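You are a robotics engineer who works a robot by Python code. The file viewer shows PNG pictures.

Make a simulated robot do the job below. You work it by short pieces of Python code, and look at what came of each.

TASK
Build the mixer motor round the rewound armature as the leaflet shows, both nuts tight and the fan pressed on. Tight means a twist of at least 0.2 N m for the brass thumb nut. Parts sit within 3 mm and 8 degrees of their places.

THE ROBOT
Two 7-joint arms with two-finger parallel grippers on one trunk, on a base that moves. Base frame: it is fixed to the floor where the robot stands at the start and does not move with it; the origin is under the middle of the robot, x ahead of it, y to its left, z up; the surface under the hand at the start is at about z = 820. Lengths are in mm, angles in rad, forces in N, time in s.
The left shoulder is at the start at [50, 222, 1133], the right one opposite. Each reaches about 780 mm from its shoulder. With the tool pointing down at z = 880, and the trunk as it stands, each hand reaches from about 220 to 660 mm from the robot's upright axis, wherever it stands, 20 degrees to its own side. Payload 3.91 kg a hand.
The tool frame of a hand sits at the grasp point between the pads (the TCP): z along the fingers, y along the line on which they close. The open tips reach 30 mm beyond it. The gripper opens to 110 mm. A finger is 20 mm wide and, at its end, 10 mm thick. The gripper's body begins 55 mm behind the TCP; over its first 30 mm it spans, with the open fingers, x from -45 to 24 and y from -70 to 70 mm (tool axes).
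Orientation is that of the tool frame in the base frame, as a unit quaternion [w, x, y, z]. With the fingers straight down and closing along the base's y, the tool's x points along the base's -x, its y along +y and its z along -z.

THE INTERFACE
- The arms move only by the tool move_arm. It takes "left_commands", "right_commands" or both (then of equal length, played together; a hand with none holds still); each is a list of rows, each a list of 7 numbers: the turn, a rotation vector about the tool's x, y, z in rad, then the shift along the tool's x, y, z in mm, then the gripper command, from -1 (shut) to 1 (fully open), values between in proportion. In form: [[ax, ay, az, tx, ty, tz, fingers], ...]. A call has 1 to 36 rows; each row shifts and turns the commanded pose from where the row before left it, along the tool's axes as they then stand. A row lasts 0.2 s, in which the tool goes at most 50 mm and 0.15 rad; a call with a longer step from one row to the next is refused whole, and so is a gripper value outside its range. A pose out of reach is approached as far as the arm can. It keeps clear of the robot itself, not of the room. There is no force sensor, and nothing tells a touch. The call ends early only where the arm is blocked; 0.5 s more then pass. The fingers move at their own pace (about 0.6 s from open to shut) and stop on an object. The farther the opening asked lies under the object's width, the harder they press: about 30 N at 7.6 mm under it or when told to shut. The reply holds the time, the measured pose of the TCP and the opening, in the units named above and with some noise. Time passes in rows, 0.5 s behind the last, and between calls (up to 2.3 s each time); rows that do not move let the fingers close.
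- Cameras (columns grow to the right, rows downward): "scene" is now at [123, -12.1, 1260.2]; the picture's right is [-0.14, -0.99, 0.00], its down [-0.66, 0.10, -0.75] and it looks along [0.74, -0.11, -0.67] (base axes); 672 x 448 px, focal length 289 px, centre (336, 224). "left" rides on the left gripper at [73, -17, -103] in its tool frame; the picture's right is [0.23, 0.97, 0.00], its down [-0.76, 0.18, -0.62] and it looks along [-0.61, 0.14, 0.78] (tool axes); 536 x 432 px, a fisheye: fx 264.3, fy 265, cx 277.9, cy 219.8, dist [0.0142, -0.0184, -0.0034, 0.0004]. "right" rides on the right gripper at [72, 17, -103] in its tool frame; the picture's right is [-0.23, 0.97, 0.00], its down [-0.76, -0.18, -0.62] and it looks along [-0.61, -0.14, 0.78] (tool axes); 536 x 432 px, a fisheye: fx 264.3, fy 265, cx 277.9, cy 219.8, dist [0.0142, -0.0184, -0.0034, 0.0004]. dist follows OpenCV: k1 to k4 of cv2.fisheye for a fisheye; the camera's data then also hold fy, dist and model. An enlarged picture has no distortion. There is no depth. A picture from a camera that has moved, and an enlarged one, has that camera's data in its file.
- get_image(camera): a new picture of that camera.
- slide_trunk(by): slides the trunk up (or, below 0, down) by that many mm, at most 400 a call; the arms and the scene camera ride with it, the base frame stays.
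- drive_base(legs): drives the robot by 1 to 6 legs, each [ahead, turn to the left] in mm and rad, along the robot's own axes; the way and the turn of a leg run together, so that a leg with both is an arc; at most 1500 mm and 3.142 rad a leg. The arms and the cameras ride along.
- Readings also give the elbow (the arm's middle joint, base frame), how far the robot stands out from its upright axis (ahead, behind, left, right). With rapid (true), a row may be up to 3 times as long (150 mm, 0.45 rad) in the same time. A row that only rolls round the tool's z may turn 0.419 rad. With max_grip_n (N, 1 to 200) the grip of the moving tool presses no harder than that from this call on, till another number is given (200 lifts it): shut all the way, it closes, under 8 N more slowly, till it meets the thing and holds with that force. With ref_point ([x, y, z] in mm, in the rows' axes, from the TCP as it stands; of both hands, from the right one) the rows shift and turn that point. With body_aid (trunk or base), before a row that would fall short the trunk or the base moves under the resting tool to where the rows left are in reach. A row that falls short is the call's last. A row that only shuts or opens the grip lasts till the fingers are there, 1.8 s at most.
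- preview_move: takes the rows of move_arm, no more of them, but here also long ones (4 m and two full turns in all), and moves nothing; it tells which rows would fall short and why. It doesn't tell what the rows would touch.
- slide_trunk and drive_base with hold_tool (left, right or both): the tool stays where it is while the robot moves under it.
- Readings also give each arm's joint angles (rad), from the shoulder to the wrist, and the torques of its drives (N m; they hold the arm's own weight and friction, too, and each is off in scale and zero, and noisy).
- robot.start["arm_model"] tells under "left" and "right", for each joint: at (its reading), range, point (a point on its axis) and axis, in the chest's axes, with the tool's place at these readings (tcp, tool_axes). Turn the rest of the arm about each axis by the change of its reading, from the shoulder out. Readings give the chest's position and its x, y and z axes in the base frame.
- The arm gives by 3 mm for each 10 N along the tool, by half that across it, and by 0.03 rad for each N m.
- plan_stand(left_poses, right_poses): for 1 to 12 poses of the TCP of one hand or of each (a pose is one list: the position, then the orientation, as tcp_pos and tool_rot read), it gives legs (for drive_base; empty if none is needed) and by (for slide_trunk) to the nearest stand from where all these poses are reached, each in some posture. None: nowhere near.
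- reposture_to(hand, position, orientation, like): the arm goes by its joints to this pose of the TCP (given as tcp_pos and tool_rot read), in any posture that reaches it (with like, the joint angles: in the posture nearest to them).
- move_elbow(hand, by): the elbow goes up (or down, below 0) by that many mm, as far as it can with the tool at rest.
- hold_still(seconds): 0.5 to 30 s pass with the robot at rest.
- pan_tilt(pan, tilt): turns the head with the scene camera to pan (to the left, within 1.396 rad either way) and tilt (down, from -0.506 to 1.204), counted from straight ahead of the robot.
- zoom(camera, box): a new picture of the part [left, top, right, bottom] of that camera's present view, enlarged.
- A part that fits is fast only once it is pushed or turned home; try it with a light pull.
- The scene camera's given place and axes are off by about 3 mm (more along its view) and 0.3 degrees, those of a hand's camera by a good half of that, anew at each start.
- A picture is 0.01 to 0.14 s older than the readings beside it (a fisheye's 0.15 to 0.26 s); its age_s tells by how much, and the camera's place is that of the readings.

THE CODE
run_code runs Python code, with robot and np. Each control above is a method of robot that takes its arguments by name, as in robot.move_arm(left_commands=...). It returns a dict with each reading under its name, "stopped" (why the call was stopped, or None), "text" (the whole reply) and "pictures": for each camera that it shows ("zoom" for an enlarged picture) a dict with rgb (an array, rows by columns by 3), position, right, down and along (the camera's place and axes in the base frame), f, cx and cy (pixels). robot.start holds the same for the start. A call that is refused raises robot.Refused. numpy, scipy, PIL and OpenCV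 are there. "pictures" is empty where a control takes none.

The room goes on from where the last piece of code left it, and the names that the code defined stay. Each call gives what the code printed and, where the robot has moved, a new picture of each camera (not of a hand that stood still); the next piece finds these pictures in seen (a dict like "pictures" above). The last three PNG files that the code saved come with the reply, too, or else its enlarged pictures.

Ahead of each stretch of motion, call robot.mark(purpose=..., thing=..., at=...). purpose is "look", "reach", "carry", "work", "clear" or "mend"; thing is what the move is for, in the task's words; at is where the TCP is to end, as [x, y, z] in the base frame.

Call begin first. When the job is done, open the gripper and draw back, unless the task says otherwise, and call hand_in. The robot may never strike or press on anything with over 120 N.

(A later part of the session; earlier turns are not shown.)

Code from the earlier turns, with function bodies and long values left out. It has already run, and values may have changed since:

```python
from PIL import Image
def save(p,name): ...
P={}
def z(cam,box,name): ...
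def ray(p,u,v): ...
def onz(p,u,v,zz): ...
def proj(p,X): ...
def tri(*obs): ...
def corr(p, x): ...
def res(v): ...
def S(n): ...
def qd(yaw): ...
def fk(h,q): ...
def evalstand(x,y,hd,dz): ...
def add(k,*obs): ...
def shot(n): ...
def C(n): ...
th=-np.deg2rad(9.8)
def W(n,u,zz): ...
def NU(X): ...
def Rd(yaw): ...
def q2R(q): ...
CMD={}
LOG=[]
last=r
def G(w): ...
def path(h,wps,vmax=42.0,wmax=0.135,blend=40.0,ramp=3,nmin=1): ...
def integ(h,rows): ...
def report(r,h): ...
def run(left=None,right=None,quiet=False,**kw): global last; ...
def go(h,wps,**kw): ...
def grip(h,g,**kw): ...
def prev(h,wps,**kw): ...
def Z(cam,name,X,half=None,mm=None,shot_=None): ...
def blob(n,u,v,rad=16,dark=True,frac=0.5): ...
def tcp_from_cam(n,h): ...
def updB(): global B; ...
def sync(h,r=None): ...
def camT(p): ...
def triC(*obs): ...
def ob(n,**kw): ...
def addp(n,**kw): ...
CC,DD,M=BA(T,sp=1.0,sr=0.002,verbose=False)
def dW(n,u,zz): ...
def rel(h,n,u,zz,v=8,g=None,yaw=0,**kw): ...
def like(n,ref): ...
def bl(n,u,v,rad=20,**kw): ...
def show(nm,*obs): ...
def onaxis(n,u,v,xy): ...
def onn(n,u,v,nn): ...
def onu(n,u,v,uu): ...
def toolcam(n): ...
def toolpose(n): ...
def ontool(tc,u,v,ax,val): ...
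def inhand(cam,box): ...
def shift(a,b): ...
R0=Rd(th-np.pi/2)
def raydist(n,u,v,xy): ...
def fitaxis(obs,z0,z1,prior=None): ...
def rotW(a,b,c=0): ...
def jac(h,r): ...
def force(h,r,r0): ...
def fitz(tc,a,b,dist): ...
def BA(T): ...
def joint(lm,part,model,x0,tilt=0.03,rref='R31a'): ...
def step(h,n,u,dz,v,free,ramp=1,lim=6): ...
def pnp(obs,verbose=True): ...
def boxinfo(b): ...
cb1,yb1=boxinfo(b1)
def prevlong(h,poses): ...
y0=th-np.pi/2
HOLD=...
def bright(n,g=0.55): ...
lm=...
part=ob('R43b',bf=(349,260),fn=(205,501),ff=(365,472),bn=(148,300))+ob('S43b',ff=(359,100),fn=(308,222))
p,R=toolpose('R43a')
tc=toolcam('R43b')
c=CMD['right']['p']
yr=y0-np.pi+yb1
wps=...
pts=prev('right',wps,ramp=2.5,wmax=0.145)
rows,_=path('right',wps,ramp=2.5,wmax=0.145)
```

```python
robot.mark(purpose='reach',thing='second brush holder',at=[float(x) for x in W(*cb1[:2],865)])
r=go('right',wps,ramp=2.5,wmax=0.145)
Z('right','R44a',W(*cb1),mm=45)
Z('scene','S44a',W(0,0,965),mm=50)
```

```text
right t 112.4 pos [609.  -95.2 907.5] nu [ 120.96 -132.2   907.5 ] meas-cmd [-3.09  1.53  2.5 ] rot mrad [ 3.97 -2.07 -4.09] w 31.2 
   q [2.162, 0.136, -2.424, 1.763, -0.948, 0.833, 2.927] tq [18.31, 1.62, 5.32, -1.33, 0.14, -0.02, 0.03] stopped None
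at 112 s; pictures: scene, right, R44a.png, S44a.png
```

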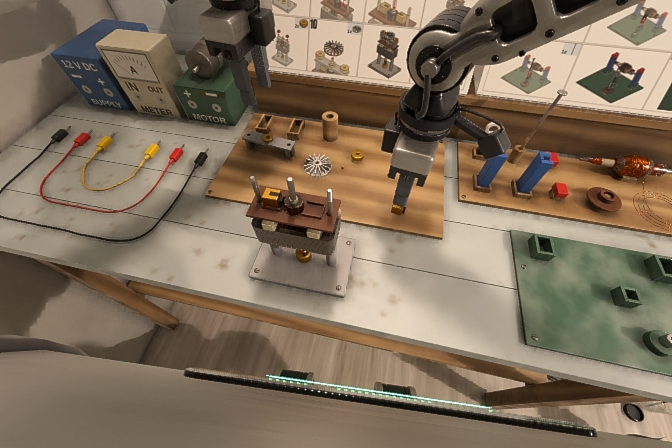

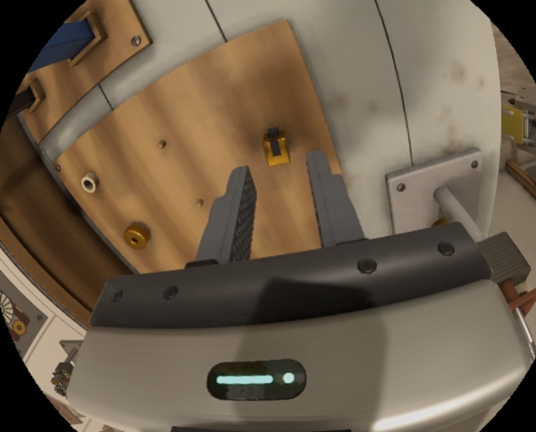

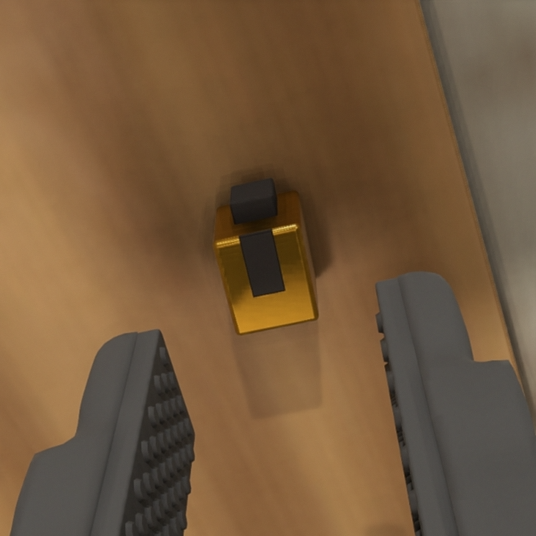

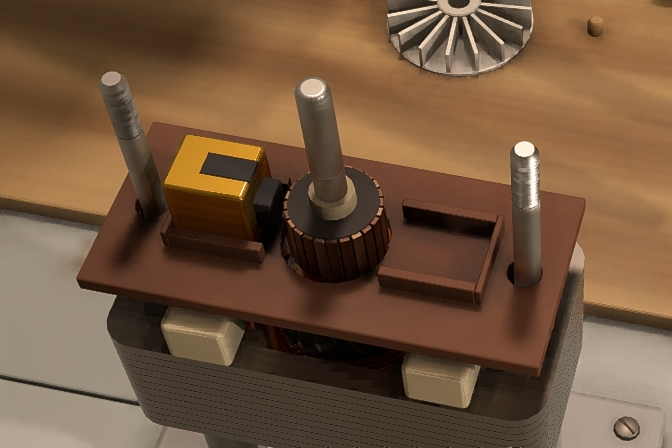

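```python
pnp(ob('S44a',studL=(110.5,78),studR=(524.5,149),scr_fr=(626,428),fan=(459,1)))
print('holder1',[NU(onz(C('S44a'),*uv_,977.1)) for uv_ in [(163,181),(187,134),(265,146),(243,195)]])
print('wall tops',[NU(onz(C('S44a'),*uv_,962.8)) for uv_ in [(482,293),(504,216),(379,275),(404,199)]])
tc=toolcam('R44a')
for zz in (58,60,62,64):
    X=np.array([ontool(tc,*uv_,2,zz) for uv_ in [(215,242),(298,225),(319,318),(239,335)]]); print(zz,X.mean(0),(X[0]+X[1]-X[2]-X[3])/2,(X[1]+X[2]-X[0]-X[3])/2)
P['R44f']=dict(seen['right']); P['R44f']['shot']='R44'
pnp(ob('R44f',scr_fr=(401,187.5),scr_nr=(475,164),ring=(88,184),nut2=(133,239)))
p,R=toolpose('R44a'); print('tcp',NU(p),NU(onz(C('R44a'),267,280,846)))
```

```text
S44 [ 0.07  0.08 -0.03  0.05  0.08  0.03] res [1.1 0.6 0.  1.2]
holder1 [array([ -5.57,  36.08, 977.1 ]), array([  8.34,  35.67, 977.1 ]), array([  8.83,  17.59, 977.1 ]), array([ -5.45,  17.78, 977.1 ])]
wall tops [array([ -9.64, -36.12, 962.8 ]), array([ 12.13, -35.76, 962.8 ]), array([ -9.92, -12.77, 962.8 ]), array([ 11.9 , -12.33, 962.8 ])]
58 [ 1.6  -1.36 58.  ] [17.57  0.1   0.  ] [-0.15 14.53  0.  ]
60 [ 0.74 -1.57 60.  ] [17.79  0.1   0.  ] [-0.15 14.71  0.  ]
62 [-0.12 -1.78 62.  ] [18.01  0.1   0.  ] [-0.15 14.9   0.  ]
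64 [-0.98 -1.98 64.  ] [18.23  0.1   0.  ] [-0.15 15.08  0.  ]
R44 [-1.42  1.14 -2.79  0.67  1.37 -0.15] res [0.5 0.2 0.2 1.3]
tcp [ 121.81 -133.07  908.87] [ 123.9  -132.86  846.  ]
at 112 s; pictures: none, as the robot has not moved
```

```python
c=CMD['right']['p']; d=CMD['right']['R'].apply([-0.3,-2.1,0])
r=go('right',[(c+d+[0,0,-22],None,G(28),11),(c+d+[0,0,-42.5],None,None,8)],ramp=2)
r=grip('right',-1)
Z('right','R45a',W(*cb1),mm=35)
```

```text
right t 114.1 pos [612.2 -96.5 863.2] nu [ 124.33 -132.93  863.2 ] meas-cmd [-1.98  0.6   0.7 ] rot mrad [ 3.97 -2.07 -4.09] w 28.1 
   q [2.068, 0.087, -2.48, 1.728, -1.0, 0.744, 2.957] tq [18.1, 0.98, 4.9, -1.35, 0.06, -0.14, 0.12] stopped None
right t 115.1 pos [611.6 -95.9 863. ] nu [ 123.64 -132.44  863.  ] meas-cmd [-2.58  1.2   0.5 ] rot mrad [ 3.97 -2.07 -4.09] w 15.0 
   q [2.07, 0.087, -2.48, 1.728, -1.0, 0.744, 2.955] tq [17.97, 1.34, 5.01, -1.31, 0.12, -0.05, 0.08] stopped None
at 115 s; pictures: scene, right, R45a.png
```

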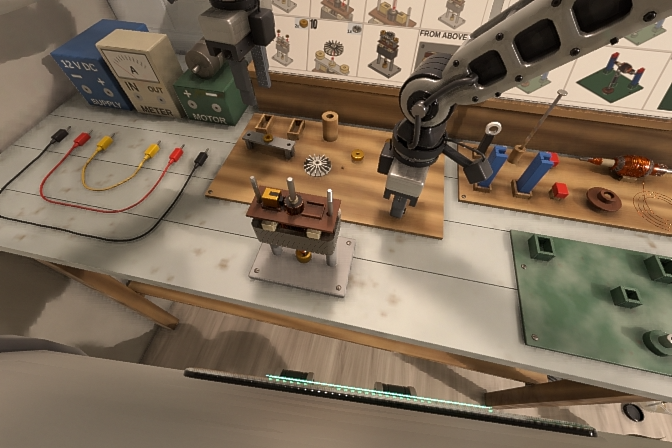

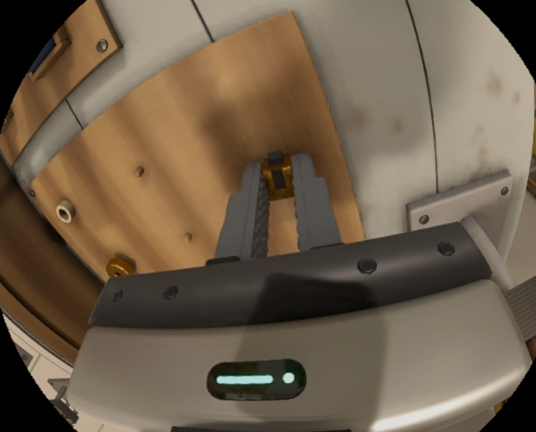

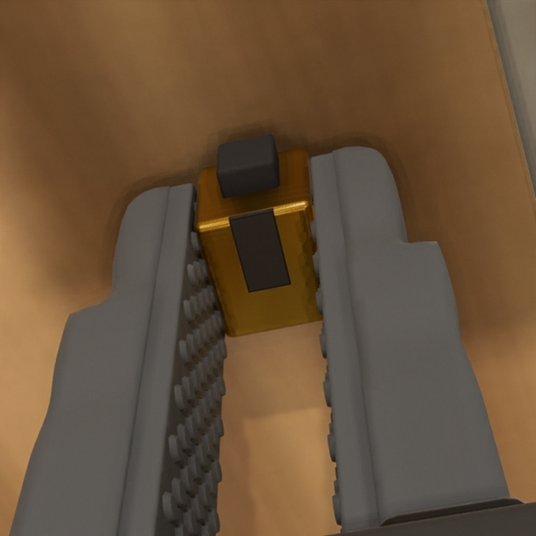

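```python
tc=toolcam('R45a')
X=np.array([ontool(tc,*uv_,2,18.3) for uv_ in [(196,225),(310,200),(325,319),(230,337)]]); print(X,X.mean(0))
robot.mark(purpose='carry',thing='second brush holder',at=[float(x) for x in W(1,-24,997)])
c=CMD['right']['p']
wps=[(c+[0,0,45],Rd(yr+0.1),None,22),(W(85,-95,1058),Rd(y0-1.1),None,42),(W(3,-23,1064),R0,None,35),(W(1,-22,1014),None,None,16)]
pts=prev('right',wps,ramp=2.5,wmax=0.145); print(np.array([NU(p) for p in pts])[-12:])
r=go('right',wps,ramp=2.5,wmax=0.145)
Z('right','R46a',W(0,-10,975),mm=55); bright('R46a',0.7)
z('left',[20,235,85,310],'L46a')['shot']='L46'
Z('scene','S46a',W(0,-10,975),mm=45); bright('S46a',0.7)
```

```text
[[ 9.53 -7.04 18.3 ]
 [ 9.68  8.18 18.3 ]
 [-8.69  6.66 18.3 ]
 [-8.64 -6.99 18.3 ]] [ 0.47  0.2  18.3 ]
30 rows every row is in reach
[[  73.16  -84.6  1058.79]
 [  62.53  -75.27 1059.64]
 [  51.84  -65.89 1060.43]
 [  41.16  -56.5  1061.21]
 [  30.47  -47.12 1061.99]
 [  19.79  -37.74 1062.77]
 [  10.12  -29.28 1061.87]
 [   4.19  -24.18 1054.82]
 [   2.1   -22.55 1041.42]
 [   1.5   -22.25 1026.58]
 [   1.13  -22.06 1017.24]
 [   1.    -22.   1014.  ]]
right t 121.4 pos [ 508.5   35.1 1014.1] nu [  -0.25  -20.9  1014.1 ] meas-cmd [-1.05  1.29  0.1 ] rot mrad [-2.33  5.88 -3.11] w 15.0 
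   q [2.014, 0.052, -1.707, 1.808, -1.154, 1.374, 0.208] tq [15.18, 2.3, 7.5, -1.16, 0.04, -0.16, 0.12] stopped None
at 121 s; pictures: scene, right, R46a.png, L46a.png, S46a.png
```

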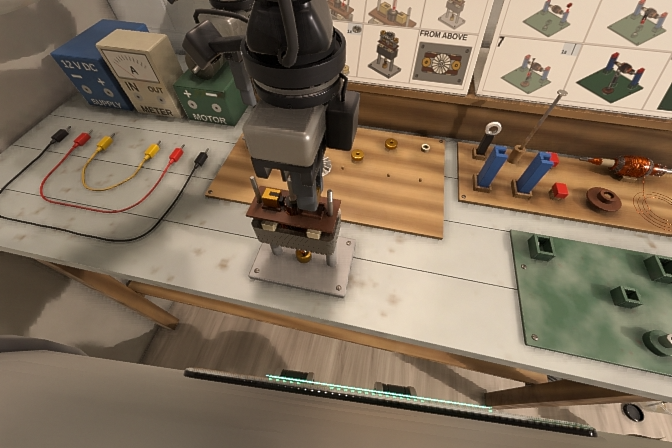

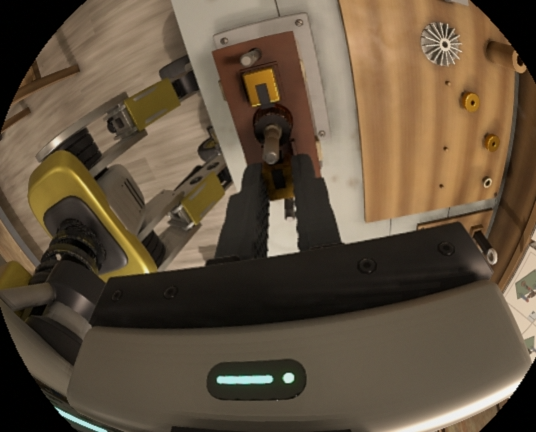

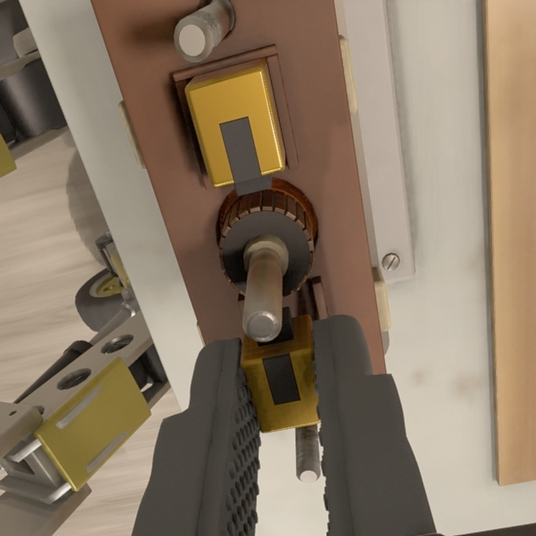

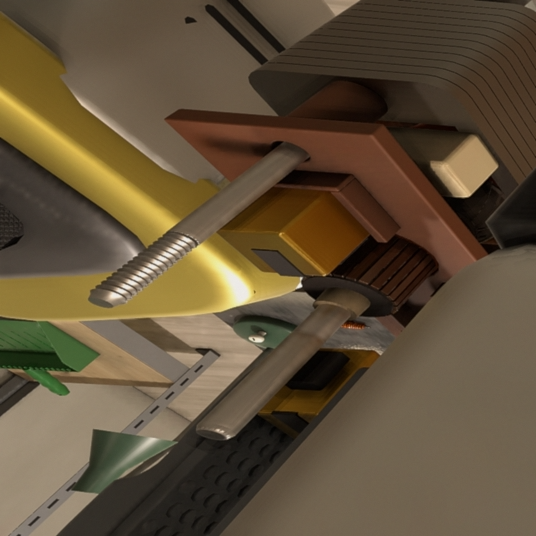

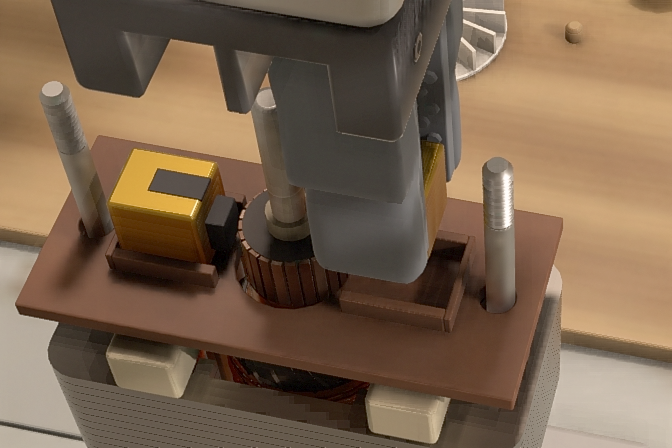

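```python
M['p_fl2']=M['p_fl']+dW(0.6,0.6,0); M['p_nl2']=M['p_nl']+dW(0.3,0.6,0)
lm=ob('R46a',studL=(192,38),shaft=(263,324),studR=(308,477),scr_fr=(391,261))+ob('S46a',studL=(54,89),studR=(497,165),p_nl2=(16,305))+ob('L46a',studL=(105,300),shaft=(214,433),p_fl2=(378,135),p_nl2=(165,119))
part=ob('R46a',bn=(241,361),bf=(314,346),fn=(261,433))+ob('S46a',ff=(445,145),bff=(444,222))+ob('L46a',bn=(258,414))
x=joint(lm,part,HOLD,[0.4,-24,998],tilt=0.01,rref=None)
p,R=toolpose('R46a'); print('tcp',NU(p),(R*R0.inv()).as_rotvec()*1000, NU(p+R.apply([0.47,0.2,18.3])))
print('com',NU(onz(C('R46a'),266,255,973.3)),'wall',[NU(onz(C('S46a'),*uv_,962.8)) for uv_ in [(451,316),(475,238)]])
```

```text
part n,u,z [ -0.63 -22.42 998.15] rot mrad [  3.94 130.55 -48.31] sd [ 0.17  0.16  0.22  8.52 26.9  13.75]
  worst [('S46a', 'bff', 7.2), ('L46a', 'p_nl2', 5.9), ('L46a', 'studL', 4.8), ('R46a', 'bn', 2.9), ('L46a', 'bn', 2.9)] {'L46': [-0.6, 2.8, 1.0, 0.7, 0.7, -1.7], 'R46': [-2.0, -2.2, -0.4, -1.1, 1.8, -1.3], 'S46': [0.1, 0.0, -0.0, -0.0, -0.0, 0.0]}
tcp [  -0.74  -21.88 1018.53] [-3.89  6.68 -0.91] [  -0.65  -21.5  1000.23]
com [ -0.28  -0.6  973.3 ] wall [array([ -8.7 , -35.66, 962.8 ]), array([ 11.88, -35.67, 962.8 ])]
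at 121 s; pictures: none, as the robot has not moved
```

```python
c=CMD['right']['p']
r=go('right',[(c+dW(1.7,-2.7,-4),None,None,4),(c+dW(1.7,-2.7,-11),None,None,5)],ramp=1.5)
Z('right','R47a',W(0,-10,970),mm=55); bright('R47a',0.7)
z('left',[20,235,85,310],'L47a')['shot']='L47'
Z('scene','S47a',W(0,-15,972),mm=35); bright('S47a',0.7)
```

```text
right t 122.5 pos [ 509.8   32.7 1004.8] nu [   1.44  -23.05 1004.8 ] meas-cmd [-0.96  1.84  1.8 ] rot mrad [ 0.48  5.64 -4.64] w 15.0 
   q [1.997, 0.058, -1.724, 1.815, -1.175, 1.358, 0.209] tq [14.47, 1.43, 6.62, -0.69, 0.07, -0.2, 0.15] stopped None
at 123 s; pictures: scene, right, R47a.png, L47a.png, S47a.png
```

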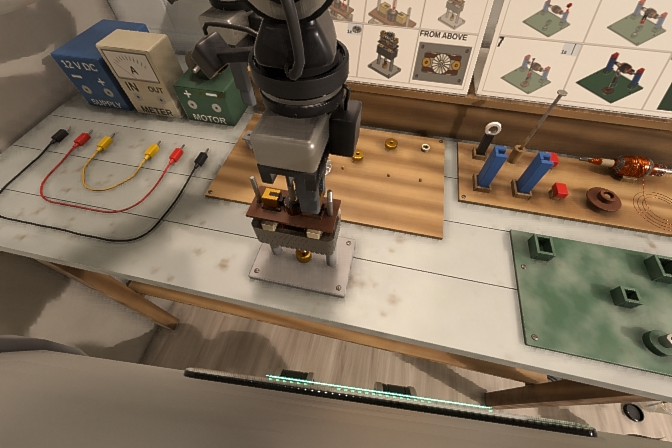

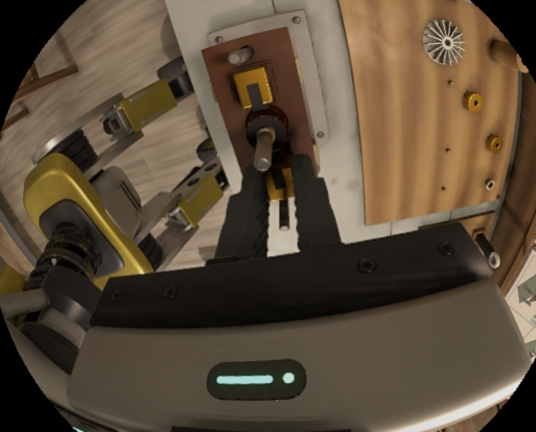

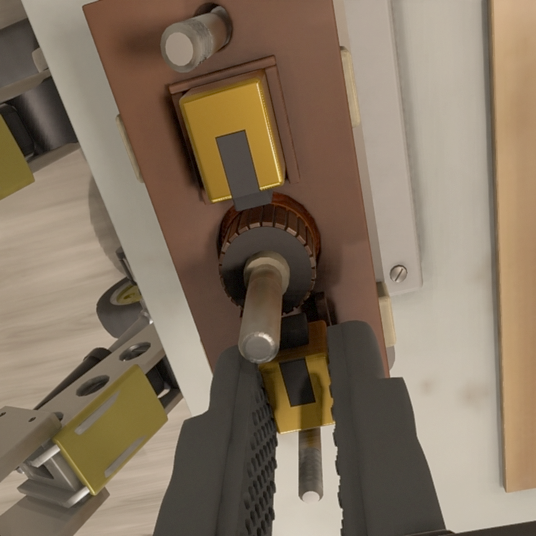

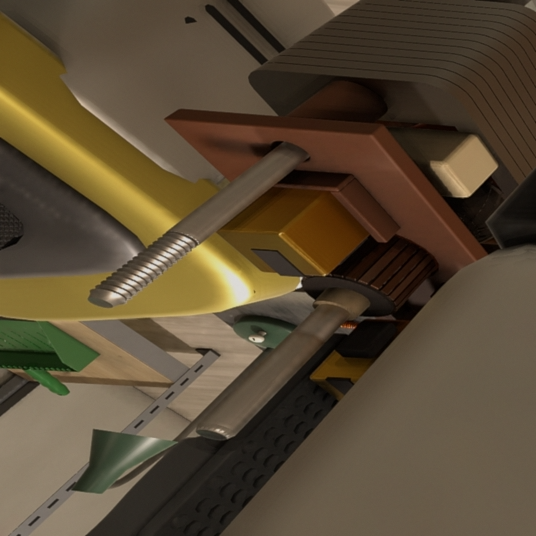

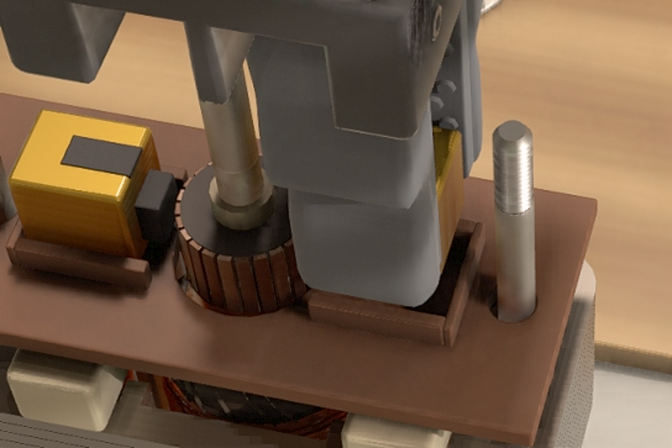

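```python
lm=ob('R47a',studL=(179,49),shaft=(259,347),studR=(311,496),scr_fr=(399,273))+ob('S47a',studR=(511,131))+ob('L47a',studL=(105,300),shaft=(214,433),p_fl2=(378,135),p_nl2=(165,119))
part=ob('R47a',bf=(329,350),fn=(277,434))+ob('S47a',ff=(462,132))+ob('L47a',bn=(310,378))
x=joint(lm,part,HOLD,[1,-24,987],tilt=0.01,rref=None)
p,R=toolpose('R47a'); print('tcp',NU(p),(R*R0.inv()).as_rotvec()*1000, NU(p+R.apply([0.47,0.2,18.3])))
print(onn('S47a',462,132,8.6),onn('S47a',458,225,8.6),'wall in',NU(onz(C('S47a'),477,226,962.8)),NU(onz(C('S47a'),443,318,962.8)),'out',NU(onz(C('S47a'),487,226,962.8)))
print(force('right',last,LOG[-2][3]))
z('right',[245,130,315,205],'R47b')['shot']='R47'; bright('R47b',0.5)
```

```text
part n,u,z [  2.21 -24.47 988.88] rot mrad [  0.23  12.75 -45.22] sd [ 0.17  0.2   0.22  9.35 12.31 14.83]
  worst [('L47a', 'p_nl2', 6.0), ('L47a', 'studL', 4.4), ('R47a', 'bf', 3.9), ('R47a', 'fn', 1.6), ('S47a', 'ff', 1.3)] {'L47': [-0.5, 3.1, 0.6, 1.1, 0.6, -1.9], 'R47': [-2.8, -0.8, 1.5, -1.0, 0.4, -1.5], 'S47': [0.1, 0.1, 0.0, 0.1, -0.0, -0.0]}
tcp [   2.08  -24.06 1008.61] [-3.48  8.54 -4.77] [  2.14 -23.68 990.3 ]
[  8.6  -34.06 989.44] [  8.6  -32.54 966.07] wall in [ 11.53 -34.88 962.8 ] [ -7.53 -34.02 962.8 ] out [ 11.88 -36.47 962.8 ]
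[ 0.77 -0.99  3.34  0.03]
at 123 s; pictures: R47b.png
```

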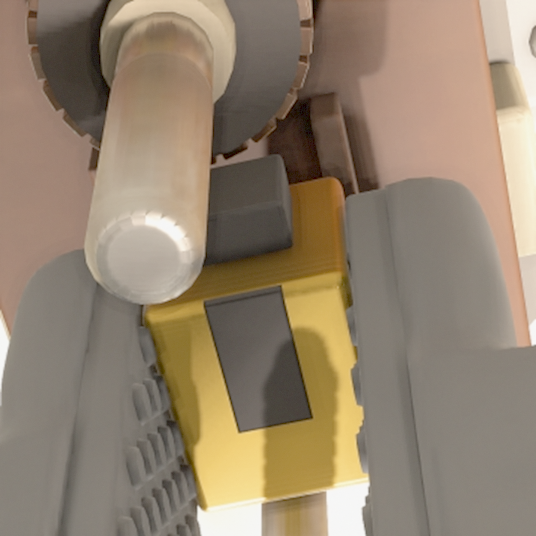

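```python
free=last
ok=step('right',-0.9,0,-6.5,3,free)
Z('right','R48a',W(0,-10,970),mm=55); bright('R48a',0.7)
Z('scene','S48a',W(0,-15,972),mm=35); bright('S48a',0.7)
```

```text
tcp [   1.06  -23.82 1003.5 ] cmd z 996.5 F [-2.44  0.5  10.36 -0.07]
at 124 s; pictures: scene, R48a.png, S48a.png
```

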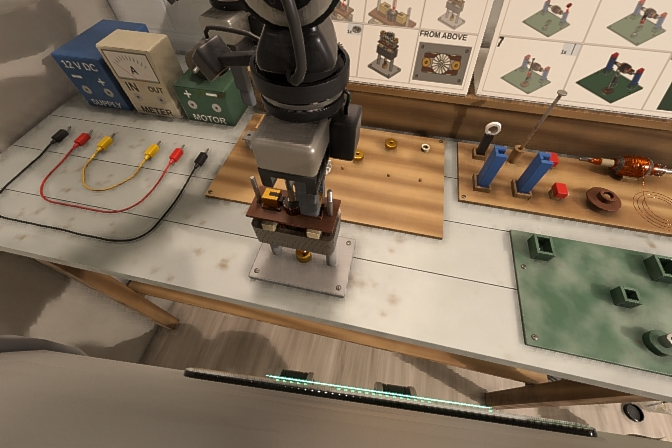

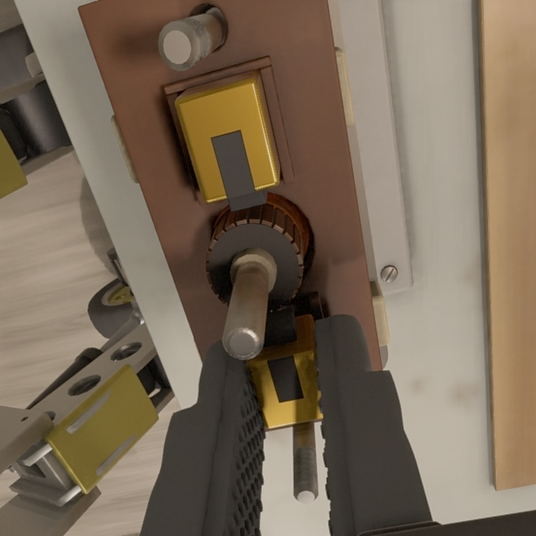

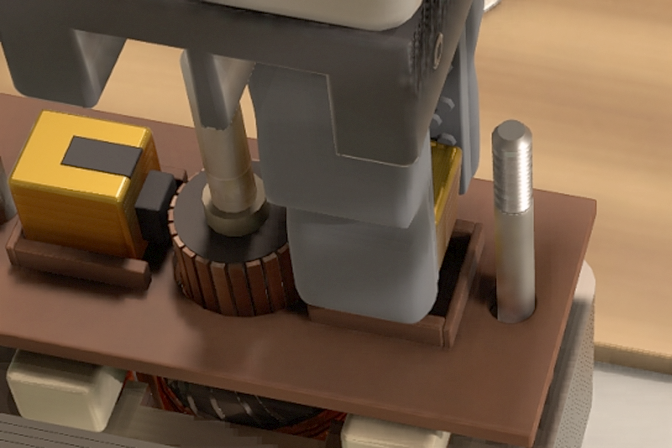

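```python
robot.mark(purpose='mend',thing='second brush holder caught on the commutator',at=[float(x) for x in W(1,-25,1000)])
ok=step('right',0.2,-1.3,2.0,1.5,free)
Z('right','R49a',W(0,-10,970),mm=55); bright('R49a',0.7)
Z('scene','S49a',W(0,-15,972),mm=35); bright('S49a',0.7)
z('right',[245,130,315,205],'R49b')['shot']='R49'; bright('R49b',0.5)
```

```text
tcp [   1.15  -24.92 1002.  ] cmd z 998.5 F [-1.92  0.54  2.07 -0.12]
at 124 s; pictures: scene, R49a.png, S49a.png, R49b.png
```

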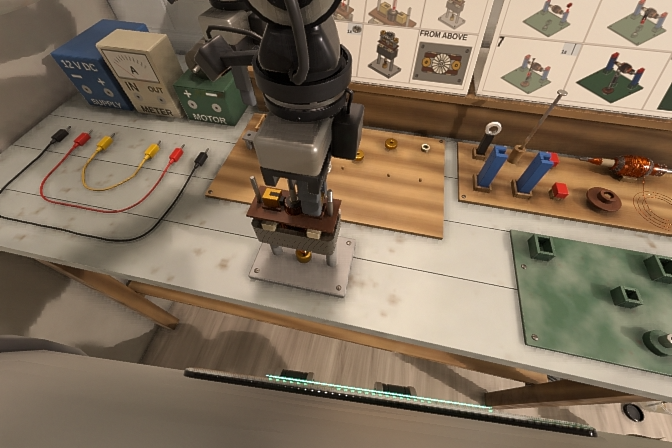

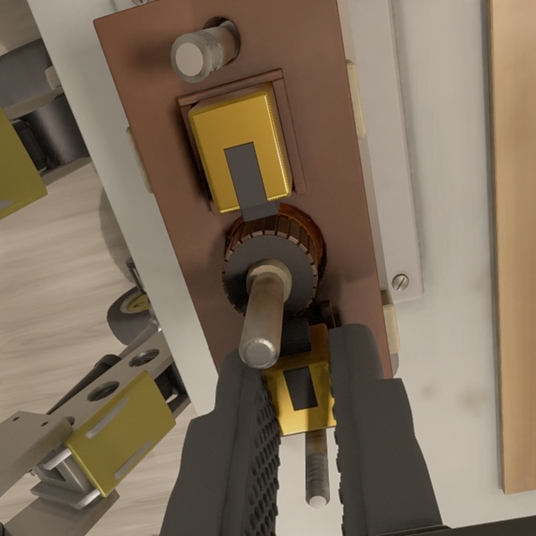

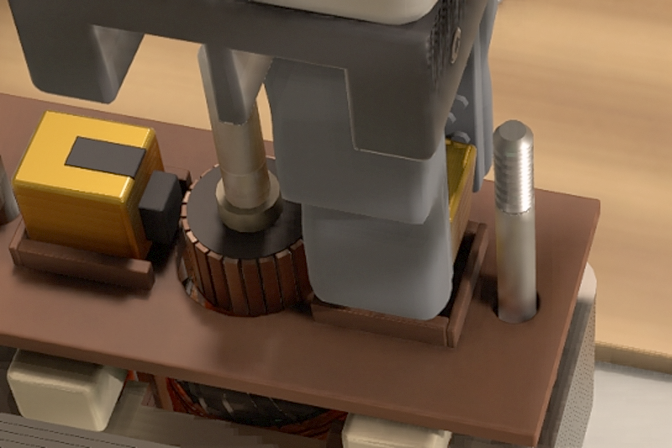

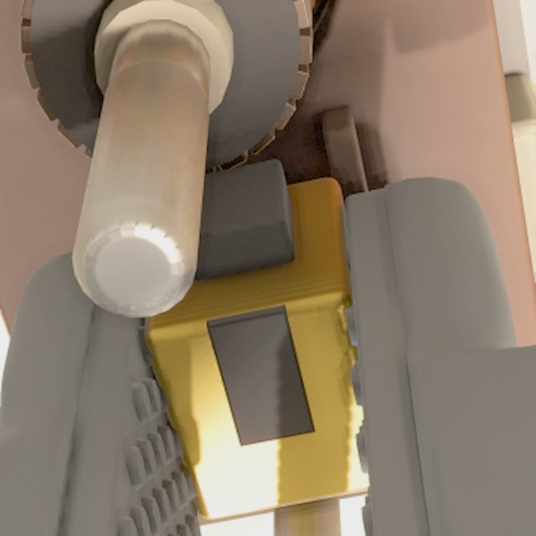

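```python
c=CMD['right']['p']; R=rotW(-75,0)*CMD['right']['R']
r=go('right',[(c+dW(0,0,3),None,None,2.5),(c+dW(0,-0.2,3),R,None,2.5),(c+dW(0,-0.2,-1.5),None,None,2.5)],ramp=0.8,wmax=0.04); print(force('right',r,free))
Z('right','R50a',W(0,-10,970),mm=55); bright('R50a',0.7)
Z('scene','S50a',W(0,-15,972),mm=35); bright('S50a',0.7)
z('right',[245,130,315,205],'R50b')['shot']='R50'; bright('R50b',0.5)
z('left',[20,235,85,310],'L50a')['shot']='L50'
```

```text
right t 125.9 pos [509.2  29.6 999.4] nu [  1.37 -26.2  999.4 ] meas-cmd [-0.62  0.1   2.4 ] rot mrad [-5.65  3.76 -6.28] w 14.9 
   q [1.998, 0.014, -1.745, 1.782, -1.155, 1.408, 0.208] tq [14.82, 1.55, 6.67, -1.16, 0.13, -0.36, 0.06] stopped None
[-1.12 -1.1  -0.91 -0.06]
at 126 s; pictures: scene, right, S50a.png, R50b.png, L50a.png
```

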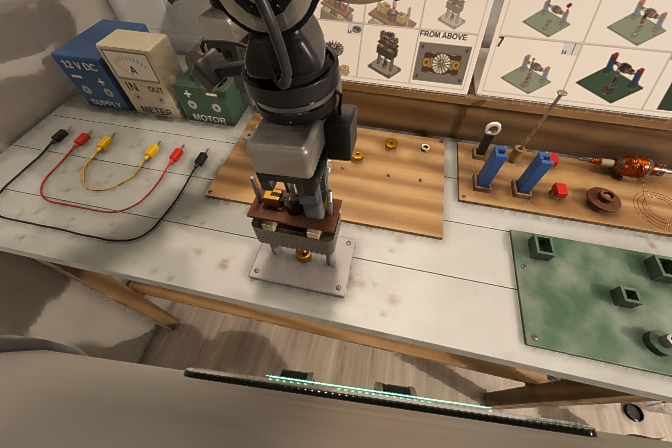

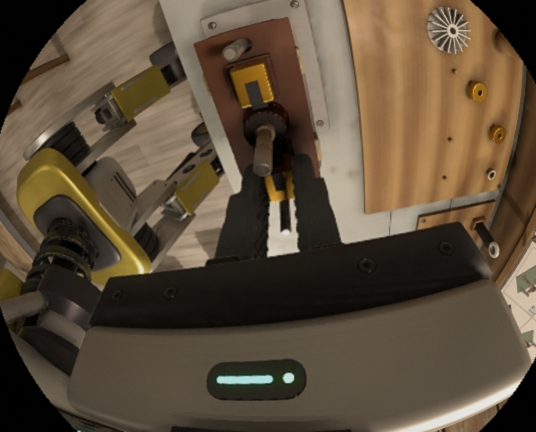

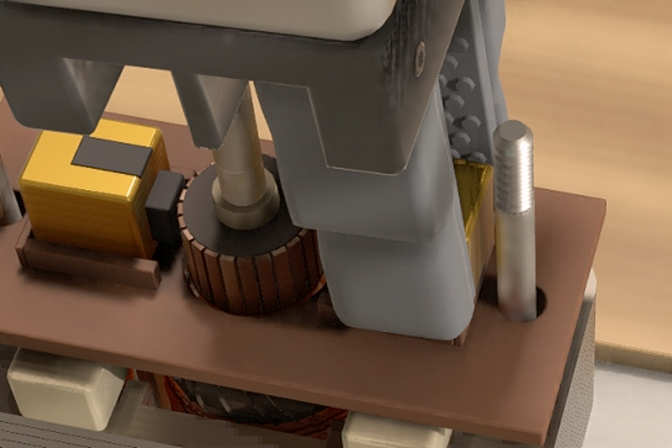

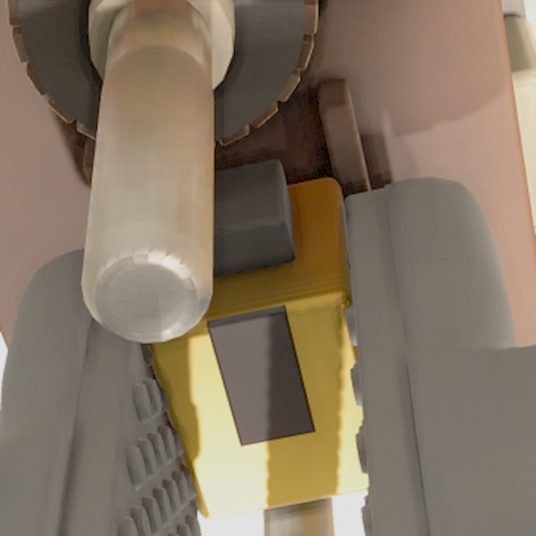

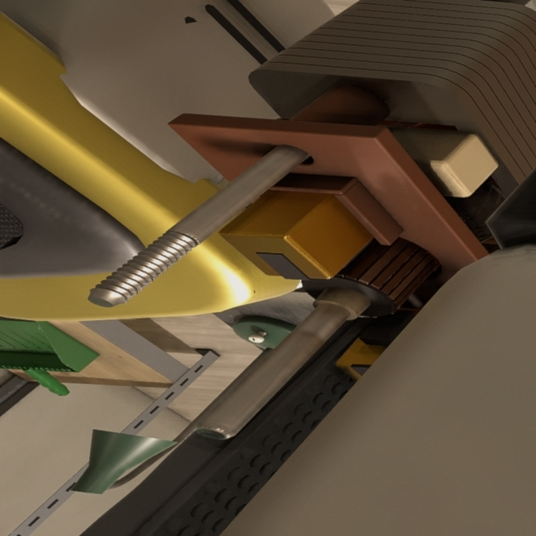

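```python
lm=ob('R50b',shaft=(147,295))+ob('S50a',studR=(511,131))+ob('L50a',studL=(105,300))
P['R50f']=dict(seen['right']); P['R50f']['shot']='R50'
Z('right','R50c',W(0,0,950),mm=85)
print(onn('S50a',493,166,8.7),onn('S49a',476,147,8.7),onn('S48a',461,149,8.7),onn('S47a',462,132,9.7))
print('com',[NU(onz(C(n),*uv_,973.3)) for n,uv_ in [('S47a',(242,210)),('S48a',(235,216)),('S49a',(248,211)),('S50a',(246,208))]])
print('plate fr',[NU(onz(C(n),*uv_,958.8)) for n,uv_ in [('S47a',(598,200)),('S49a',(601,200)),('S50a',(607,200))]])
Z('scene','S50b',W(0,-30,968),mm=18); bright('S50b',0.55)
```

```text
[  8.7  -38.6  982.33] [  8.7  -36.02 986.15] [  8.7  -33.58 984.92] [  9.7  -33.74 988.1 ]
com [array([ -1.37,  -0.23, 973.3 ]), array([ -2.98,   0.51, 973.3 ]), array([ -1.5 ,  -1.17, 973.3 ]), array([ -0.97,  -0.65, 973.3 ])]
plate fr [array([ 24.28, -52.4 , 958.8 ]), array([ 24.25, -52.81, 958.8 ]), array([ 24.48, -53.77, 958.8 ])]
at 126 s; pictures: R50c.png, S50b.png
```

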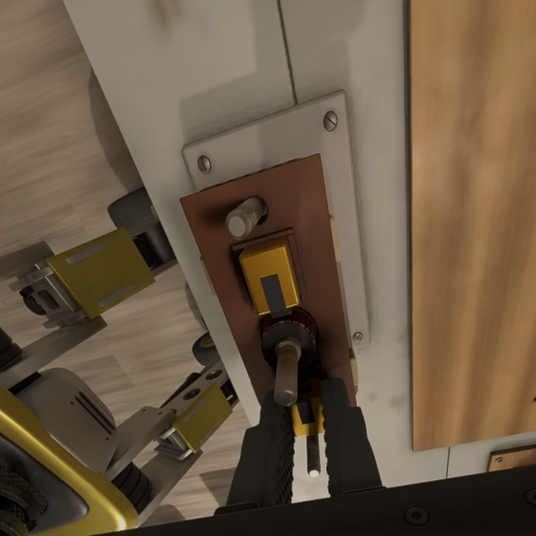

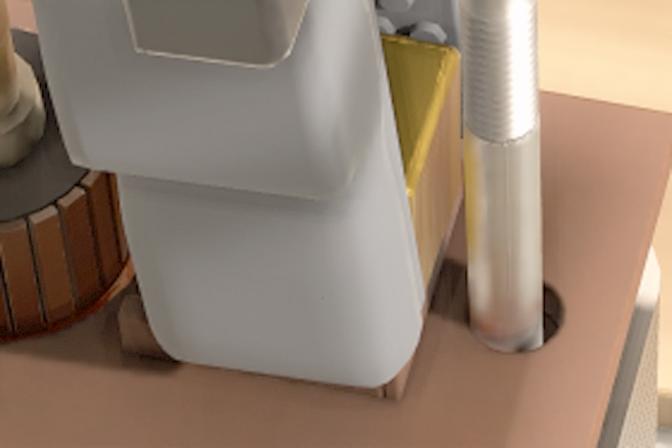

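```python
c=CMD['right']['p']
r=go('right',[(c+dW(0,0.5,1.2),None,None,1.5),(c+dW(0,4.6,1.2),None,None,2.5)],ramp=1); print(force('right',r,free))
Z('scene','S51a',W(0,-15,972),mm=35); bright('S51a',0.7)
z('right',[245,130,315,205],'R51b')['shot']='R51'; bright('R51b',0.5)
Z('right','R51a',W(0,-10,970),mm=55); bright('R51a',0.7)
```

```text
right t 127.4 pos [510.5  35.  999.8] nu [  1.74 -20.66 999.8 ] meas-cmd [-0.1   0.97  1.6 ] rot mrad [-1.07  7.63 -6.45] w 14.9 
   q [1.995, -0.003, -1.742, 1.761, -1.154, 1.41, 0.204] tq [15.21, 1.79, 7.36, -1.33, 0.06, -0.18, 0.12] stopped None
[-0.91 -0.97 -3.05 -0.02]
at 127 s; pictures: scene, right, S51a.png, R51b.png, R51a.png
```

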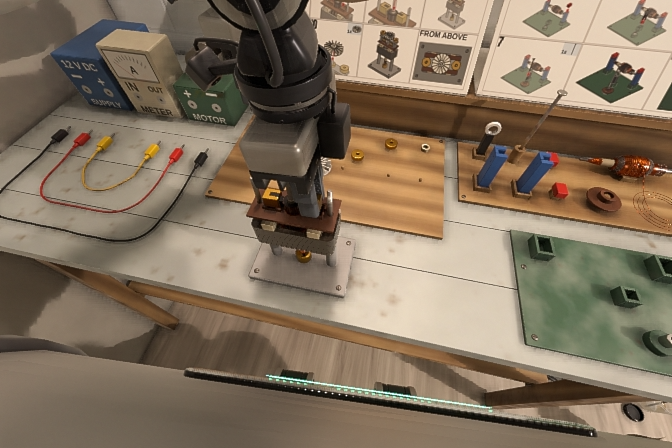

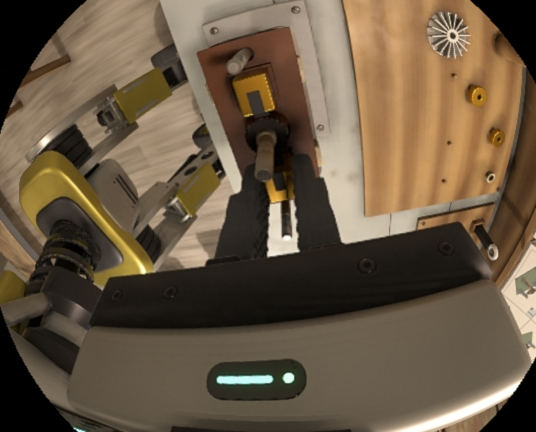

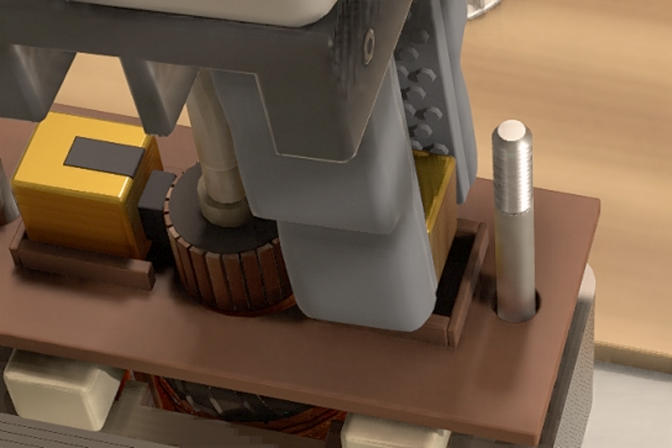

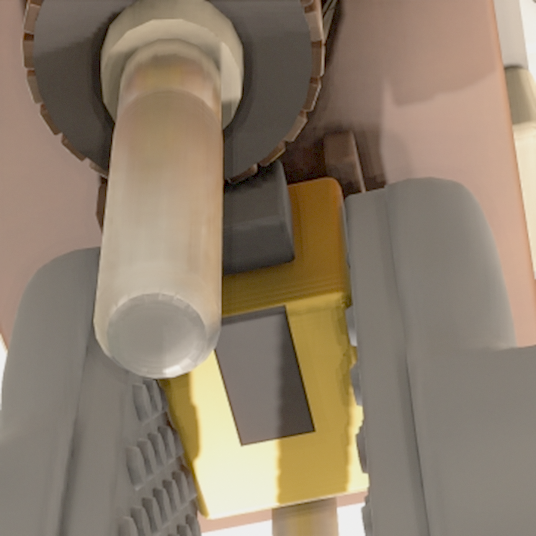

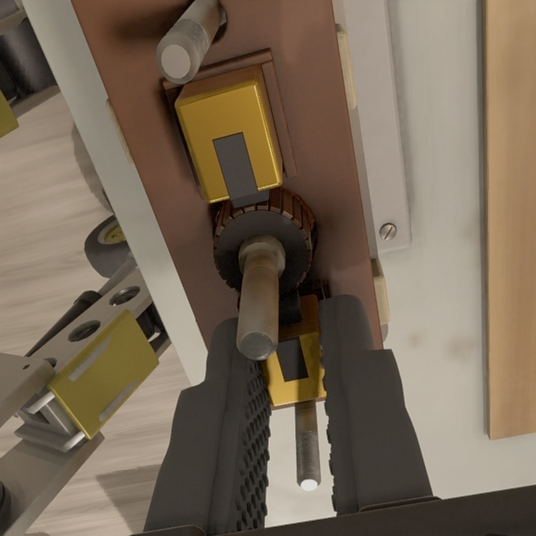

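```python
pnp(ob('R51a',studL=(175,60),studR=(309,485),scr_fr=(388,231)))
print('holder far bottom',NU(onz(C('R51b'),341,186,964.3)),'wall inner',NU(onz(C('R51b'),324,138,962.8)),'outer',NU(onz(C('R51b'),351,134,962.8)))
print(onn('S51a',456,157,9),NU(onz(C('S51a'),479,226,962.8)))
p,R=toolpose('R51a'); print('tcp',NU(p),NU(p+R.apply([0,0.2,28])))
```

```text
R51 [-3.93 -0.23  0.77 -0.43  2.02 -0.45] res [0.2 0.2 0.5]
holder far bottom [  9.19 -16.7  964.3 ] wall inner [  8.6  -12.96 962.8 ] outer [ 10.81 -13.13 962.8 ]
[  9.   -32.69 982.53] [ 11.45 -35.17 962.8 ]
tcp [   1.33  -21.66 1001.88] [  1.31 -23.81 973.96]
at 127 s; pictures: none, as the robot has not moved
```

```python
robot.mark(purpose='carry',thing='second brush holder',at=[float(x) for x in W(0.3,-23,995)])
free=last
c=CMD['right']['p']
r=go('right',[(c+dW(-1.1,-0.7,-0.3),None,None,1.0),(c+dW(-1.1,-0.7,-6.2),None,None,2.5)],ramp=1); print(force('right',r,free))
Z('scene','S52a',W(0,-15,972),mm=35); bright('S52a',0.7)
z('right',[245,130,315,205],'R52b')['shot']='R52'; bright('R52b',0.5)
Z('right','R52a',W(0,-10,970),mm=55); bright('R52a',0.7)
```

```text
right t 128.6 pos [509.7  34.3 994.7] nu [  1.07 -21.49 994.7 ] meas-cmd [0.3  0.77 2.7 ] rot mrad [ 1.51  4.57 -6.35] w 14.9 
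   q [1.99, -0.003, -1.747, 1.768, -1.162, 1.401, 0.211] tq [13.42, 1.94, 5.89, -0.69, 0.0, -0.29, 0.08] stopped None
[-0.71  2.18  5.92 -0.03]
at 129 s; pictures: scene, right, S52a.png, R52b.png, R52a.png
```

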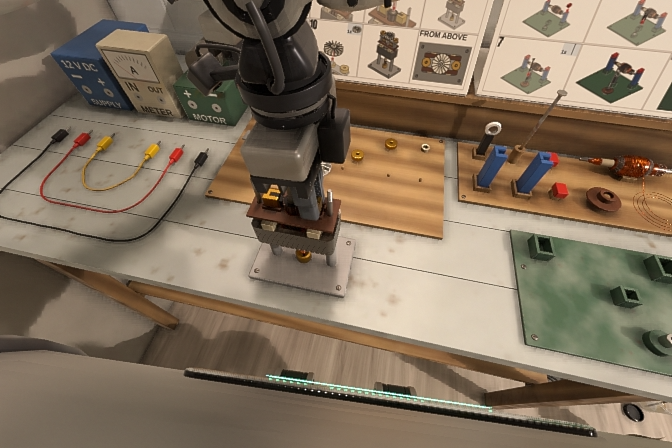

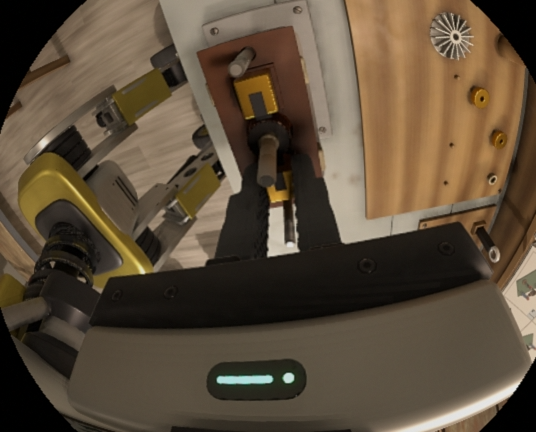

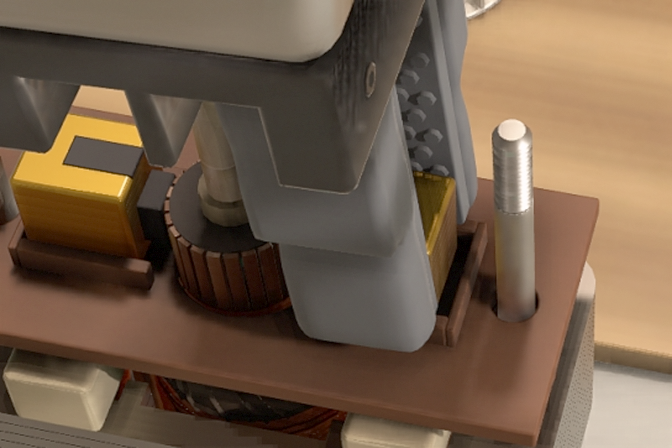

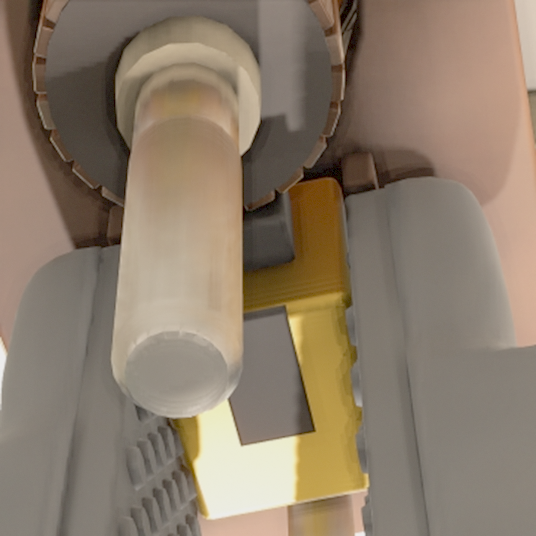

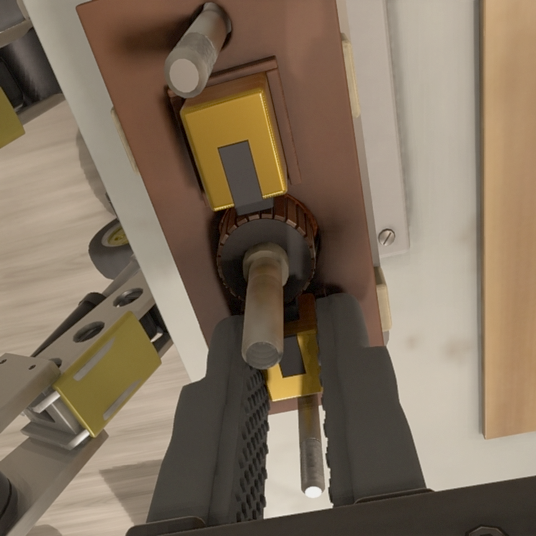

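```python
print(onn('S52a',455,179,8.2))
ok=step('right',0,-1.6,0.8,1.5,free)
robot.mark(purpose='clear',thing='second brush holder',at=[float(x) for x in W(0,-23,1050)])
r=grip('right',G(27),quiet=True)
ring=W(292.3,-173.5,836.8)
robot.mark(purpose='reach',thing='spacer ring',at=[float(x) for x in ring+[0,0,22]])
c=CMD['right']['p']
wps=[(np.r_[c[:2],1060],R0,None,22),(W(250,-165,990),None,G(30),45),(W(288,-173,900),None,None,28)]
pts=prev('right',wps,ramp=2.5); print(np.array([NU(p) for p in pts]))
rows,_=path('right',wps+[(W(292,-173.5,858),None,None,12)],ramp=2.5)
print(robot.preview_move(right_commands=rows)['text'])
```

```text
[  8.2  -32.52 978.02]
tcp [  0.46 -21.49 994.4 ] cmd z 992.8 F [-0.39  3.2   5.2  -0.  ]
16 rows every row is in reach
[[   0.9   -23.9   997.15]
 [   0.9   -23.9  1009.66]
 [   0.9   -23.9  1029.67]
 [   6.62  -27.14 1046.21]
 [  26.38  -38.33 1050.68]
 [  59.75  -57.23 1043.46]
 [  96.84  -78.24 1033.04]
 [ 133.94  -99.26 1022.62]
 [ 171.03 -120.27 1012.19]
 [ 207.95 -141.16 1001.67]
 [ 238.14 -157.28  987.43]
 [ 258.23 -166.24  967.61]
 [ 269.81 -169.17  943.08]
 [ 279.68 -171.25  919.7 ]
 [ 285.85 -172.55  905.08]
 [ 288.   -173.    900.  ]]
every row is in reach
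at 130 s; pictures: scene, right
```

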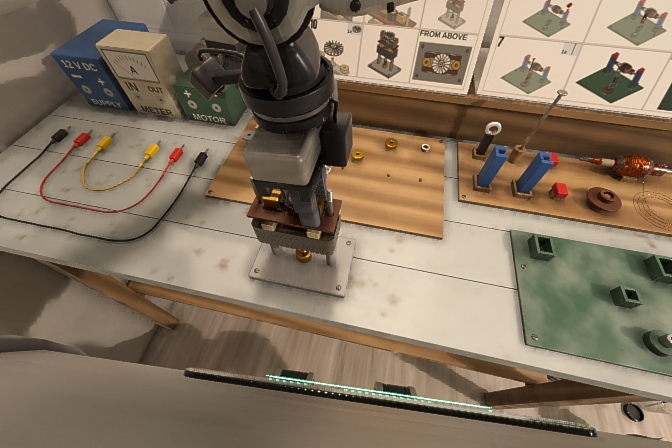

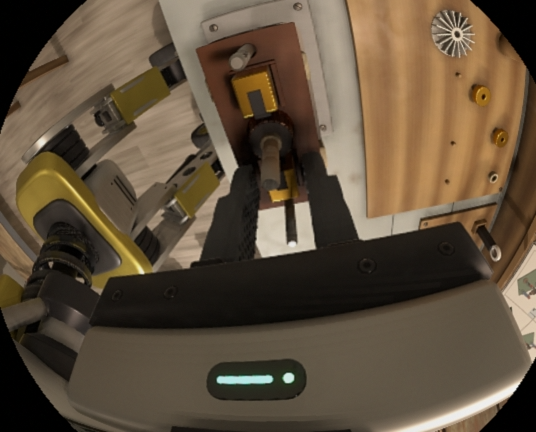

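```python
wps=[(np.r_[c[:2],1060],R0,None,22),(W(245,-165,990),Rd(th-0.15),G(32),45),(W(286,-173,903),Rd(th),None,26)]
pts=prev('right',wps,ramp=2.5); print(np.array([NU(p) for p in pts])[-6:])
r=go('right',wps,ramp=2.5)
Z('right','R53a',ring,mm=45)
Z('scene','S53a',W(0,0,965),mm=50)
Z('scene','S53b',W(310,-173,890),mm=75)
```

```text
20 rows every row is in reach
[[ 241.35 -161.51  984.41]
 [ 255.91 -167.    966.22]
 [ 267.02 -169.3   943.28]
 [ 277.29 -171.3   921.48]
 [ 283.76 -172.56  907.76]
 [ 286.   -173.    903.  ]]
right t 134.5 pos [ 763.8 -164.3  903.4] nu [ 285.26 -173.94  903.4 ] meas-cmd [-0.89 -0.8   0.4 ] rot mrad [ 0.17  1.99 -5.21] w 32.0 
   q [1.574, 0.26, -1.721, 0.956, -1.48, 1.452, -2.353] tq [22.54, 0.05, 6.9, -0.09, 0.23, 0.03, 0.04] stopped None
at 134 s; pictures: scene, right, R53a.png, S53a.png, S53b.png
```

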